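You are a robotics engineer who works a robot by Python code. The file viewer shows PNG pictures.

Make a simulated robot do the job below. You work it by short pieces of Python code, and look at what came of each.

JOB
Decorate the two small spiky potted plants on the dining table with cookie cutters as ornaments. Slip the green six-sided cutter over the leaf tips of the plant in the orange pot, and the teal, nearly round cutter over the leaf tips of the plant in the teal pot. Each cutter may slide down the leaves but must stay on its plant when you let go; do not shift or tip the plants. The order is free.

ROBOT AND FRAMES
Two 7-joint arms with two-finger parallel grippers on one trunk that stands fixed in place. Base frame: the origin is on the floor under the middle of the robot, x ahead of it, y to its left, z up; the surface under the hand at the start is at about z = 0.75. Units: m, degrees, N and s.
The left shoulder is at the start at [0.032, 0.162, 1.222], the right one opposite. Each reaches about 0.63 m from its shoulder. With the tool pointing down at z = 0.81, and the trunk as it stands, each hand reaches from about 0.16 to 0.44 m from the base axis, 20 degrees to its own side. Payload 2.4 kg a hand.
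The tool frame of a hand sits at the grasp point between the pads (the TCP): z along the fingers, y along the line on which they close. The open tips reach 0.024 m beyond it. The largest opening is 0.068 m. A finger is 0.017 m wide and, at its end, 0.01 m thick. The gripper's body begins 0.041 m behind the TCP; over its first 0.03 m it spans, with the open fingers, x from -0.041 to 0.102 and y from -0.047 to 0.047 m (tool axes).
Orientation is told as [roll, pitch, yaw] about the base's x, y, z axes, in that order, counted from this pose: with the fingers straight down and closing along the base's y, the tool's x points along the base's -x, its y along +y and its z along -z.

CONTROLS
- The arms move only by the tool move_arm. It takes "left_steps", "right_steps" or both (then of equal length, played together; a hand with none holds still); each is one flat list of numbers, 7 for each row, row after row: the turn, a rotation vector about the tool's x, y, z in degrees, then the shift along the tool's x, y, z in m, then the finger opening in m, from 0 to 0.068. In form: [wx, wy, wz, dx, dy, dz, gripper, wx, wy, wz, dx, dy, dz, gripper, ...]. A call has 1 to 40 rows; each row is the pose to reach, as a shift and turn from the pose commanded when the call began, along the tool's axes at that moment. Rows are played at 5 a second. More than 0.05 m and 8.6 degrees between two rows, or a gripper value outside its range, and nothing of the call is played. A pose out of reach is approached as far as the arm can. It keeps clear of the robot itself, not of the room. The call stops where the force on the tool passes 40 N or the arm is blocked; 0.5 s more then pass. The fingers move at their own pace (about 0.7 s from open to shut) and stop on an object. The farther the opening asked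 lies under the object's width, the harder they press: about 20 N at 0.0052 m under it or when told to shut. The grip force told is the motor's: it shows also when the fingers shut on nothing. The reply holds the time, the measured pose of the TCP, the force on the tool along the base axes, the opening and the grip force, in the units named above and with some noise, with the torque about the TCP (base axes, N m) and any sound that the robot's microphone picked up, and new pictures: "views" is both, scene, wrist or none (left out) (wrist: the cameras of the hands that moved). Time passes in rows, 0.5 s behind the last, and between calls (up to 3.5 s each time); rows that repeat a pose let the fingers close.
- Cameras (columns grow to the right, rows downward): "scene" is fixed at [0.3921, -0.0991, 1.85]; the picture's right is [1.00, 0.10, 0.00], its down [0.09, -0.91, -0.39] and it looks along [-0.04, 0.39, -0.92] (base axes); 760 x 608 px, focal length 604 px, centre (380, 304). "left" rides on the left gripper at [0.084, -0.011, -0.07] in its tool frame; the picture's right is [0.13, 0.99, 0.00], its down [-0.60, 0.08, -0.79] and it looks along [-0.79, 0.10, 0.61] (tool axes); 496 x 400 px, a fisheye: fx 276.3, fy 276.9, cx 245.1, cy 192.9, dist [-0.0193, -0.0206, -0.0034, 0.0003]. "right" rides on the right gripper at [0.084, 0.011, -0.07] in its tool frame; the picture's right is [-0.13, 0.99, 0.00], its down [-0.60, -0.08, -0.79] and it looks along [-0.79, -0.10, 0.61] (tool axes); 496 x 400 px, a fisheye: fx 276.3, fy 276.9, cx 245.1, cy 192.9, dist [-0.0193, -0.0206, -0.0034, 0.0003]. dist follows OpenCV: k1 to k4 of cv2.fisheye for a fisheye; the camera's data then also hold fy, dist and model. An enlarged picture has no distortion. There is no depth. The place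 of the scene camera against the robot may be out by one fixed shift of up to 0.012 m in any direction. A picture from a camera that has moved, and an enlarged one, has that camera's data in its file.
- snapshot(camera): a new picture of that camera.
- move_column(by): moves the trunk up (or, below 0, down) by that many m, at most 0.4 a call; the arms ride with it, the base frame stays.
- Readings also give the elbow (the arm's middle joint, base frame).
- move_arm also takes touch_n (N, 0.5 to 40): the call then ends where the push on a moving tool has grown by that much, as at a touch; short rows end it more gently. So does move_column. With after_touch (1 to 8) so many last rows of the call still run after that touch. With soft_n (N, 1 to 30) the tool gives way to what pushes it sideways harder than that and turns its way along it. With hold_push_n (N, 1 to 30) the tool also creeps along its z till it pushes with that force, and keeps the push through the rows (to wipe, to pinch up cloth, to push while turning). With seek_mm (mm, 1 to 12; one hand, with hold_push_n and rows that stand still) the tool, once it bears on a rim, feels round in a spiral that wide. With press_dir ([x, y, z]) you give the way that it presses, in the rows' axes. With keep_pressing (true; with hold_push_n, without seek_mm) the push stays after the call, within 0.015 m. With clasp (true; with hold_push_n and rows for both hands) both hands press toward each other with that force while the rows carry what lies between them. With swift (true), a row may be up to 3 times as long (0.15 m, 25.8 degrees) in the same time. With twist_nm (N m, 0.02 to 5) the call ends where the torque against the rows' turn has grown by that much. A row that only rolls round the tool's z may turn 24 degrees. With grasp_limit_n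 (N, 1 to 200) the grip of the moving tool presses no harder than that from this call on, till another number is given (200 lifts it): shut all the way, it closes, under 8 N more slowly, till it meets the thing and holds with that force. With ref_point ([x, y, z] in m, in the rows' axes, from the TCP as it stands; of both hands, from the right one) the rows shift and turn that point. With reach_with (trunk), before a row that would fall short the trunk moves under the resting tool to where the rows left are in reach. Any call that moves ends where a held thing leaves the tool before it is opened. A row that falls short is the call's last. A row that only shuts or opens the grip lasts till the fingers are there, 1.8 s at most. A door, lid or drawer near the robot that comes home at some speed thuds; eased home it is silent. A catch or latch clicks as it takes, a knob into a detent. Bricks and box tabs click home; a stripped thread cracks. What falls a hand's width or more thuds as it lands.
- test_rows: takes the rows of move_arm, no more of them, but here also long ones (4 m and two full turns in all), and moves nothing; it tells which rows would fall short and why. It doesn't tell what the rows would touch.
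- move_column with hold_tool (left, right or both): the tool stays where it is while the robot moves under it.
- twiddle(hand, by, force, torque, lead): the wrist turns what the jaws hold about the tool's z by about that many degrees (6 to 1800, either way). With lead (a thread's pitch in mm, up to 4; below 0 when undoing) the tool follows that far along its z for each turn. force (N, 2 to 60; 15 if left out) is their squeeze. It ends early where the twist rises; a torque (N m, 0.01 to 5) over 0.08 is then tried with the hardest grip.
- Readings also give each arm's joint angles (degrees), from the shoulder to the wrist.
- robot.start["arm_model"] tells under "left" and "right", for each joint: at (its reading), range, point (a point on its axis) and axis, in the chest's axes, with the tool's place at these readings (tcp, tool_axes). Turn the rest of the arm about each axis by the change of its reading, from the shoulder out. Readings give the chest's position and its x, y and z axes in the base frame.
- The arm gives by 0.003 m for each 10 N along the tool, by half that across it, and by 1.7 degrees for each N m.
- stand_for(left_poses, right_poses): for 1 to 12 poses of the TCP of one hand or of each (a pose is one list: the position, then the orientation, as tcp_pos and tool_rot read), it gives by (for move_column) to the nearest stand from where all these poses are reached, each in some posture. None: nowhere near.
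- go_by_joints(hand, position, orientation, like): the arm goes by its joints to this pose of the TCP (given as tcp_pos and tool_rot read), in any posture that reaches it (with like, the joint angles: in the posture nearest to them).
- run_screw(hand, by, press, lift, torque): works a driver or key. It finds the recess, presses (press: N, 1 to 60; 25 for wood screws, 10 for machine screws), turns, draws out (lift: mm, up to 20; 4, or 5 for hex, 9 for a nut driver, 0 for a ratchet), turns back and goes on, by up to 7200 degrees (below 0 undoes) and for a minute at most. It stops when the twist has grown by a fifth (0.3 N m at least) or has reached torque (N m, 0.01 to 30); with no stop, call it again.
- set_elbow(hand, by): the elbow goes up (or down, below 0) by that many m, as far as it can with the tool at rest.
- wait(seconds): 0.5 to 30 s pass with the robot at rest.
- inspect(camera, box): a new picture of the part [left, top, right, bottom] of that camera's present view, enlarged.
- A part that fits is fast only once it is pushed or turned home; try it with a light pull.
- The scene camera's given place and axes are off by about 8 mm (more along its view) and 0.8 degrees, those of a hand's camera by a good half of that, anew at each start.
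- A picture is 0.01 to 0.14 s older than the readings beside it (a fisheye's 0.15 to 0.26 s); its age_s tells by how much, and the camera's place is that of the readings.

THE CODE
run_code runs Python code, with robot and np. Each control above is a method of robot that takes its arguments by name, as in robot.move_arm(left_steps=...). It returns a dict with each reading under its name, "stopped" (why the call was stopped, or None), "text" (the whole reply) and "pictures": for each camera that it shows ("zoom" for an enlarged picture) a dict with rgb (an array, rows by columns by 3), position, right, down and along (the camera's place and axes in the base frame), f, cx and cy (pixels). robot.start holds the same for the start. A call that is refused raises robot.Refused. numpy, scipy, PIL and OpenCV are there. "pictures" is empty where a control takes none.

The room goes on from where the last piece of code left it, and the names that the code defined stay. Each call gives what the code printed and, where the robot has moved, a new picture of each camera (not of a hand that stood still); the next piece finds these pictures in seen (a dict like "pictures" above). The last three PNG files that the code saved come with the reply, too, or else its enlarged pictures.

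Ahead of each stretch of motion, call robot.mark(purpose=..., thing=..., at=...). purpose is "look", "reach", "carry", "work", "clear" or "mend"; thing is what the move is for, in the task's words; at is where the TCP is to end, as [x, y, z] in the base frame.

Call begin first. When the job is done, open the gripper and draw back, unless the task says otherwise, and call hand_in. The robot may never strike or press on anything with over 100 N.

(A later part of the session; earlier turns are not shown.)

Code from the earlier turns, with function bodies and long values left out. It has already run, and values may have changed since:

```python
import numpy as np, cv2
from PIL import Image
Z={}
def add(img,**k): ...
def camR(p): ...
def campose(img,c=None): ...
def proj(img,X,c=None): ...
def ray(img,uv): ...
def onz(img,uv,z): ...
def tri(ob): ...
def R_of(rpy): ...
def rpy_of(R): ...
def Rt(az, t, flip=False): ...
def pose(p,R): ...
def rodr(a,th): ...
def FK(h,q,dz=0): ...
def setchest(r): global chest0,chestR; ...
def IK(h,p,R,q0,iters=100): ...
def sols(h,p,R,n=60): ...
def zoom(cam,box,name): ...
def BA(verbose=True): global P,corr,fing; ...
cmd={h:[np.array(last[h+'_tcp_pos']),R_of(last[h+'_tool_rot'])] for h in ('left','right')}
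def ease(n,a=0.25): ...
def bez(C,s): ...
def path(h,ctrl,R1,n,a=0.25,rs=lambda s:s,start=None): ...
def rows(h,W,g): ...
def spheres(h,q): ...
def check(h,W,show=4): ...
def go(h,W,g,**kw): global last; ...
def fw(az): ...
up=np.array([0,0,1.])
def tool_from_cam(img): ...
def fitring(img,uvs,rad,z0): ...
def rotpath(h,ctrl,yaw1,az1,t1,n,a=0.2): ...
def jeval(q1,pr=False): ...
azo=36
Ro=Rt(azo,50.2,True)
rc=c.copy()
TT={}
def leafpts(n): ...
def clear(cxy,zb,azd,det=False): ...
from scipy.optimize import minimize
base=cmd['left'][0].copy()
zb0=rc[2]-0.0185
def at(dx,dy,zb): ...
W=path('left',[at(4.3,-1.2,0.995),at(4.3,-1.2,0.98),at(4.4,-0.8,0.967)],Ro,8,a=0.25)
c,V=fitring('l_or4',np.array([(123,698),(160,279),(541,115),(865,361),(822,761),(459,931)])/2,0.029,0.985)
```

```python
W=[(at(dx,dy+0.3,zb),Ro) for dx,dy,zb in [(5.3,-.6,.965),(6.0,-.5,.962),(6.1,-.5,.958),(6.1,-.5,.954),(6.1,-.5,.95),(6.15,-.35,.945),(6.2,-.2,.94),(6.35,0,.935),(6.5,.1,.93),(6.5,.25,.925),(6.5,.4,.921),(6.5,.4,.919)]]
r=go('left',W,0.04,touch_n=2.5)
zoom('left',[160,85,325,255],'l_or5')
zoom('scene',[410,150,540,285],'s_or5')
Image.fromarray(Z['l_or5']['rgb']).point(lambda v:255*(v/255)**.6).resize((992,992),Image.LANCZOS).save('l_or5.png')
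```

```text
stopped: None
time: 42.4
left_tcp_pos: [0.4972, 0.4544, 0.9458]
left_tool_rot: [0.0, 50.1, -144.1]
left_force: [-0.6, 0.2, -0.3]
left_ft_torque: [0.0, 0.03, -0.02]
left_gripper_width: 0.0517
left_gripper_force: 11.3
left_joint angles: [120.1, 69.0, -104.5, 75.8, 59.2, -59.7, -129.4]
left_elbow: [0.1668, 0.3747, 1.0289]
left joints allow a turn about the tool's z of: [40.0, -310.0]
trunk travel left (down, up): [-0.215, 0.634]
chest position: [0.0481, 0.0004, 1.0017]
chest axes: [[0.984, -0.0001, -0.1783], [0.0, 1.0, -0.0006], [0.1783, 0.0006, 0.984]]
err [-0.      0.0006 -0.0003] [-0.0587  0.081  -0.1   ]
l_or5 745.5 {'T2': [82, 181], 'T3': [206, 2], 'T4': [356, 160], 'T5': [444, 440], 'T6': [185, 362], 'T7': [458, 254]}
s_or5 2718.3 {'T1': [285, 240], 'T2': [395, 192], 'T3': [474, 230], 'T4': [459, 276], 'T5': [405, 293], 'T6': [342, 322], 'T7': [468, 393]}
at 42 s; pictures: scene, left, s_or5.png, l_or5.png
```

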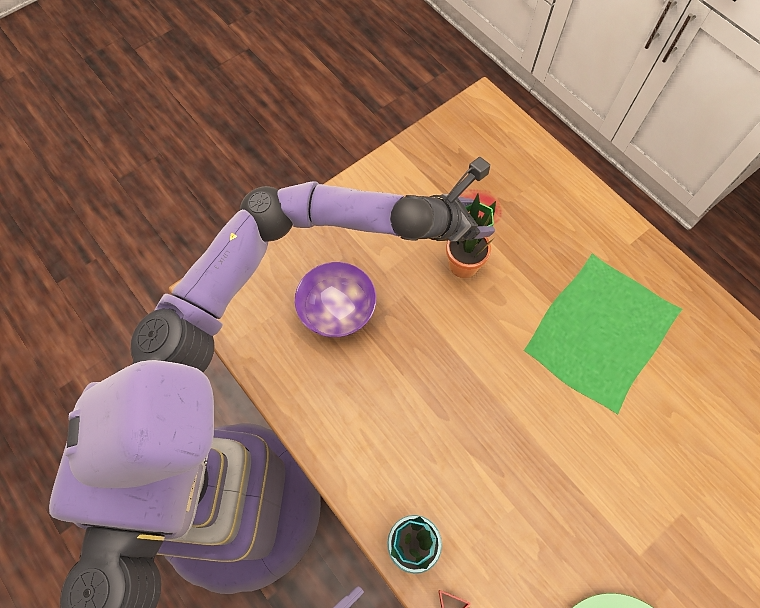

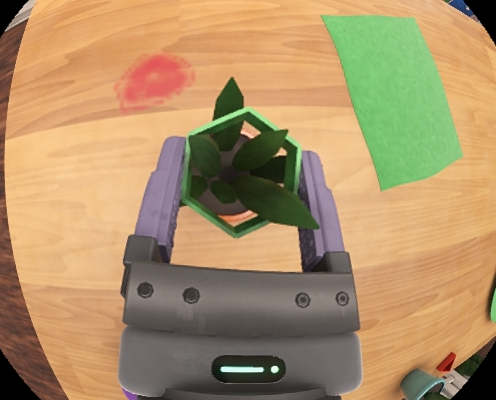

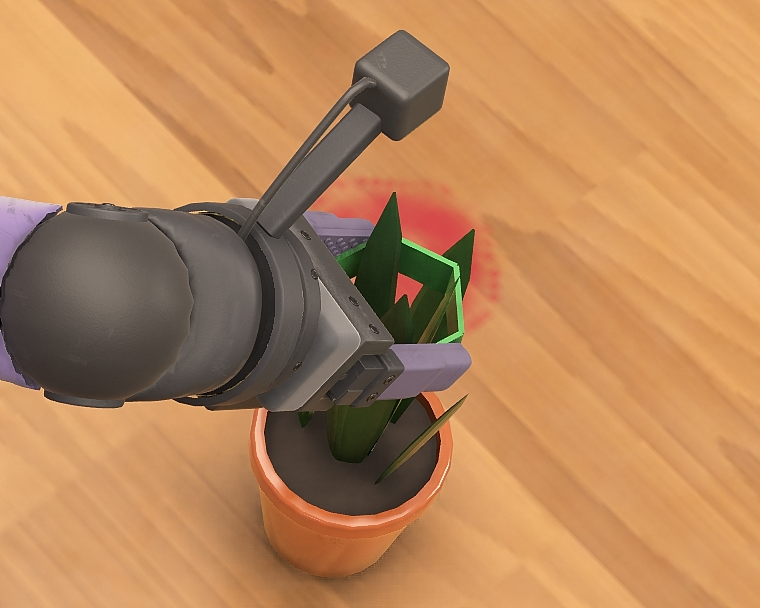

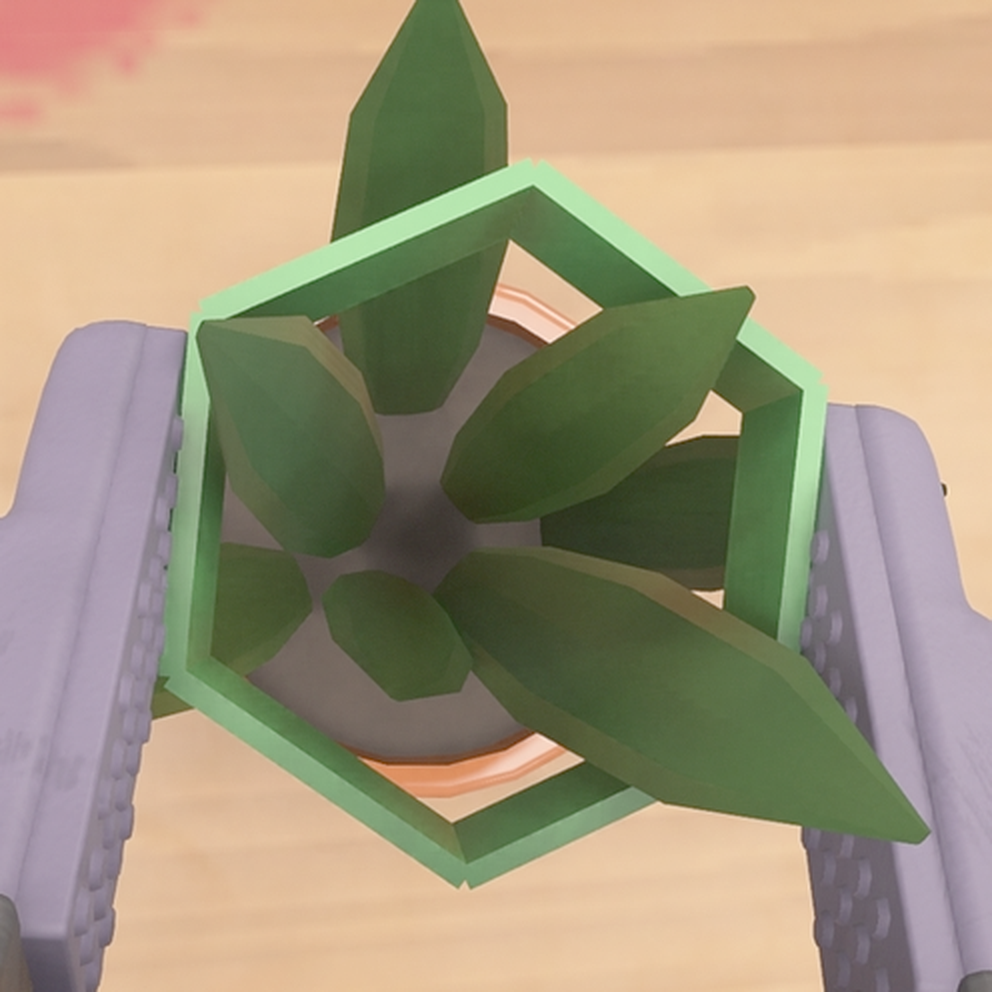

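```python
low=cmd['left'][0].copy(); park=low+0.10*up-0.10*fw(azo)
W=[tuple(cmd['left'])]*2+path('left',[low+0.05*up,low+0.10*up-0.015*fw(azo),park],Ro,11,a=0.3)
G=[0.060]*4+[0.064]+[0.068]*8
t=robot.test_rows(left_steps=rows('left',W,G))['text']; print(t)
if 'every row' in t:
    robot.mark(purpose='clear',thing='green cutter on the plant in the orange pot',at=park.tolist())
    r=go('left',W,G)
    zoom('left',[170,0,300,130],'l_or6')
    zoom('scene',[410,175,535,285],'s_or6')
    zoom('scene',[360,495,480,605],'s_te6')
```

```text
every row is in reach
stopped: None
time: 45.8
left_tcp_pos: [0.4155, 0.396, 1.0477]
left_tool_rot: [0.0, 50.0, -144.2]
left_force: [-0.4, 0.3, -0.1]
left_ft_torque: [-0.03, 0.0, 0.02]
left_gripper_width: 0.0676
left_gripper_force: 0.0
left_joint angles: [136.4, 76.9, -94.4, 102.2, 61.8, -90.8, -127.1]
left_elbow: [0.1303, 0.3911, 1.0476]
left joints allow a turn about the tool's z of: [40.0, -300.0]
trunk travel left (down, up): [-0.215, 0.634]
chest position: [0.0475, 0.0002, 1.0017]
chest axes: [[0.9841, -0.0001, -0.1777], [0.0, 1.0, -0.0004], [0.1777, 0.0004, 0.9841]]
err [-0.0008  0.001   0.0016] [-0.1173  0.162  -0.2   ]
l_or6 753.8 {'T1': [112, 337], 'T2': [199, 165], 'T3': [253, 127], 'T4': [332, 192], 'T5': [365, 278], 'T6': [238, 356], 'T7': [402, 299]}
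s_or6 3336.1 {'T1': [278, 156], 'T2': [412, 98], 'T3': [509, 144], 'T4': [491, 201], 'T5': [425, 222], 'T6': [347, 257], 'T7': [502, 345]}
s_te6 3336.1 {'hE': [684, 9], 'L1': [381, 119], 'L5': [220, 331], 'L7': [415, 408], 'L6': [358, 340], 'L2': [440, 202], 'L3': [455, 266], 'L4': [301, 225]}
at 46 s; pictures: scene, left, l_or6.png, s_or6.png, s_te6.png
```

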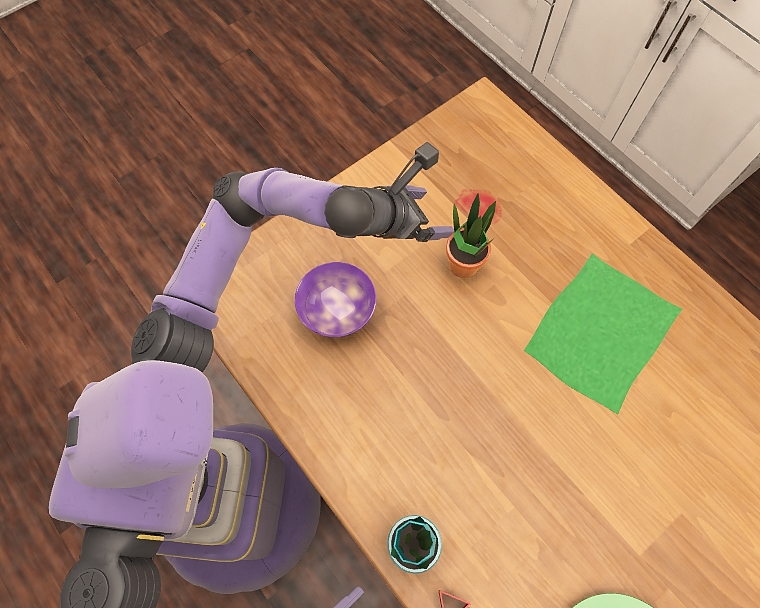

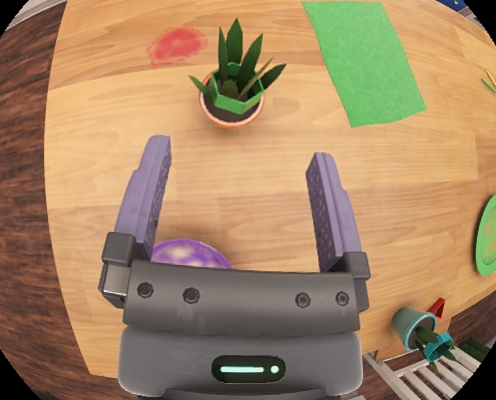

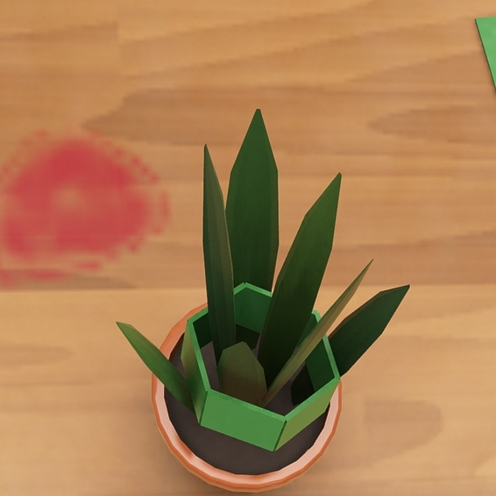

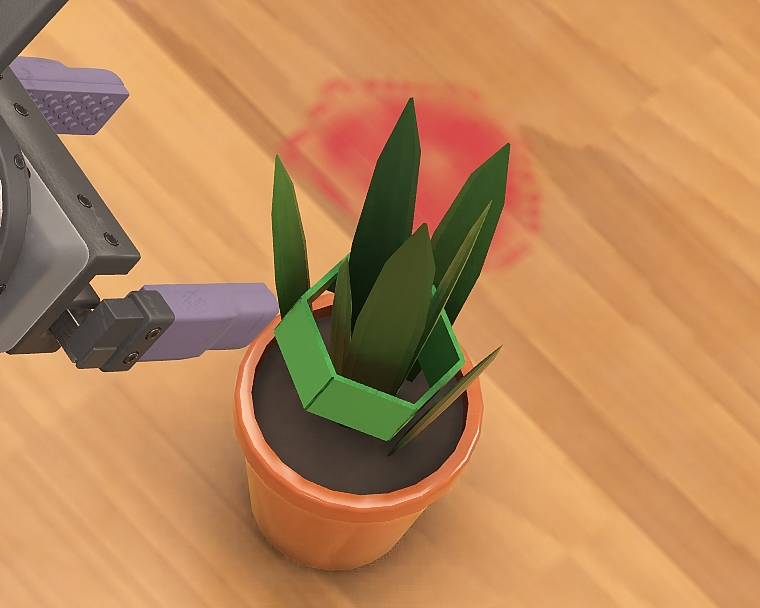

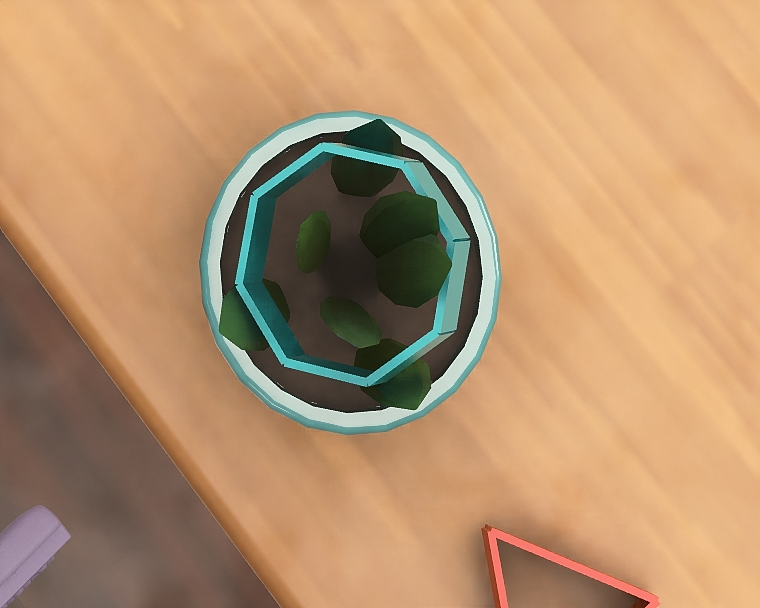

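Request:
hand_in()

```text
Handed in.
```

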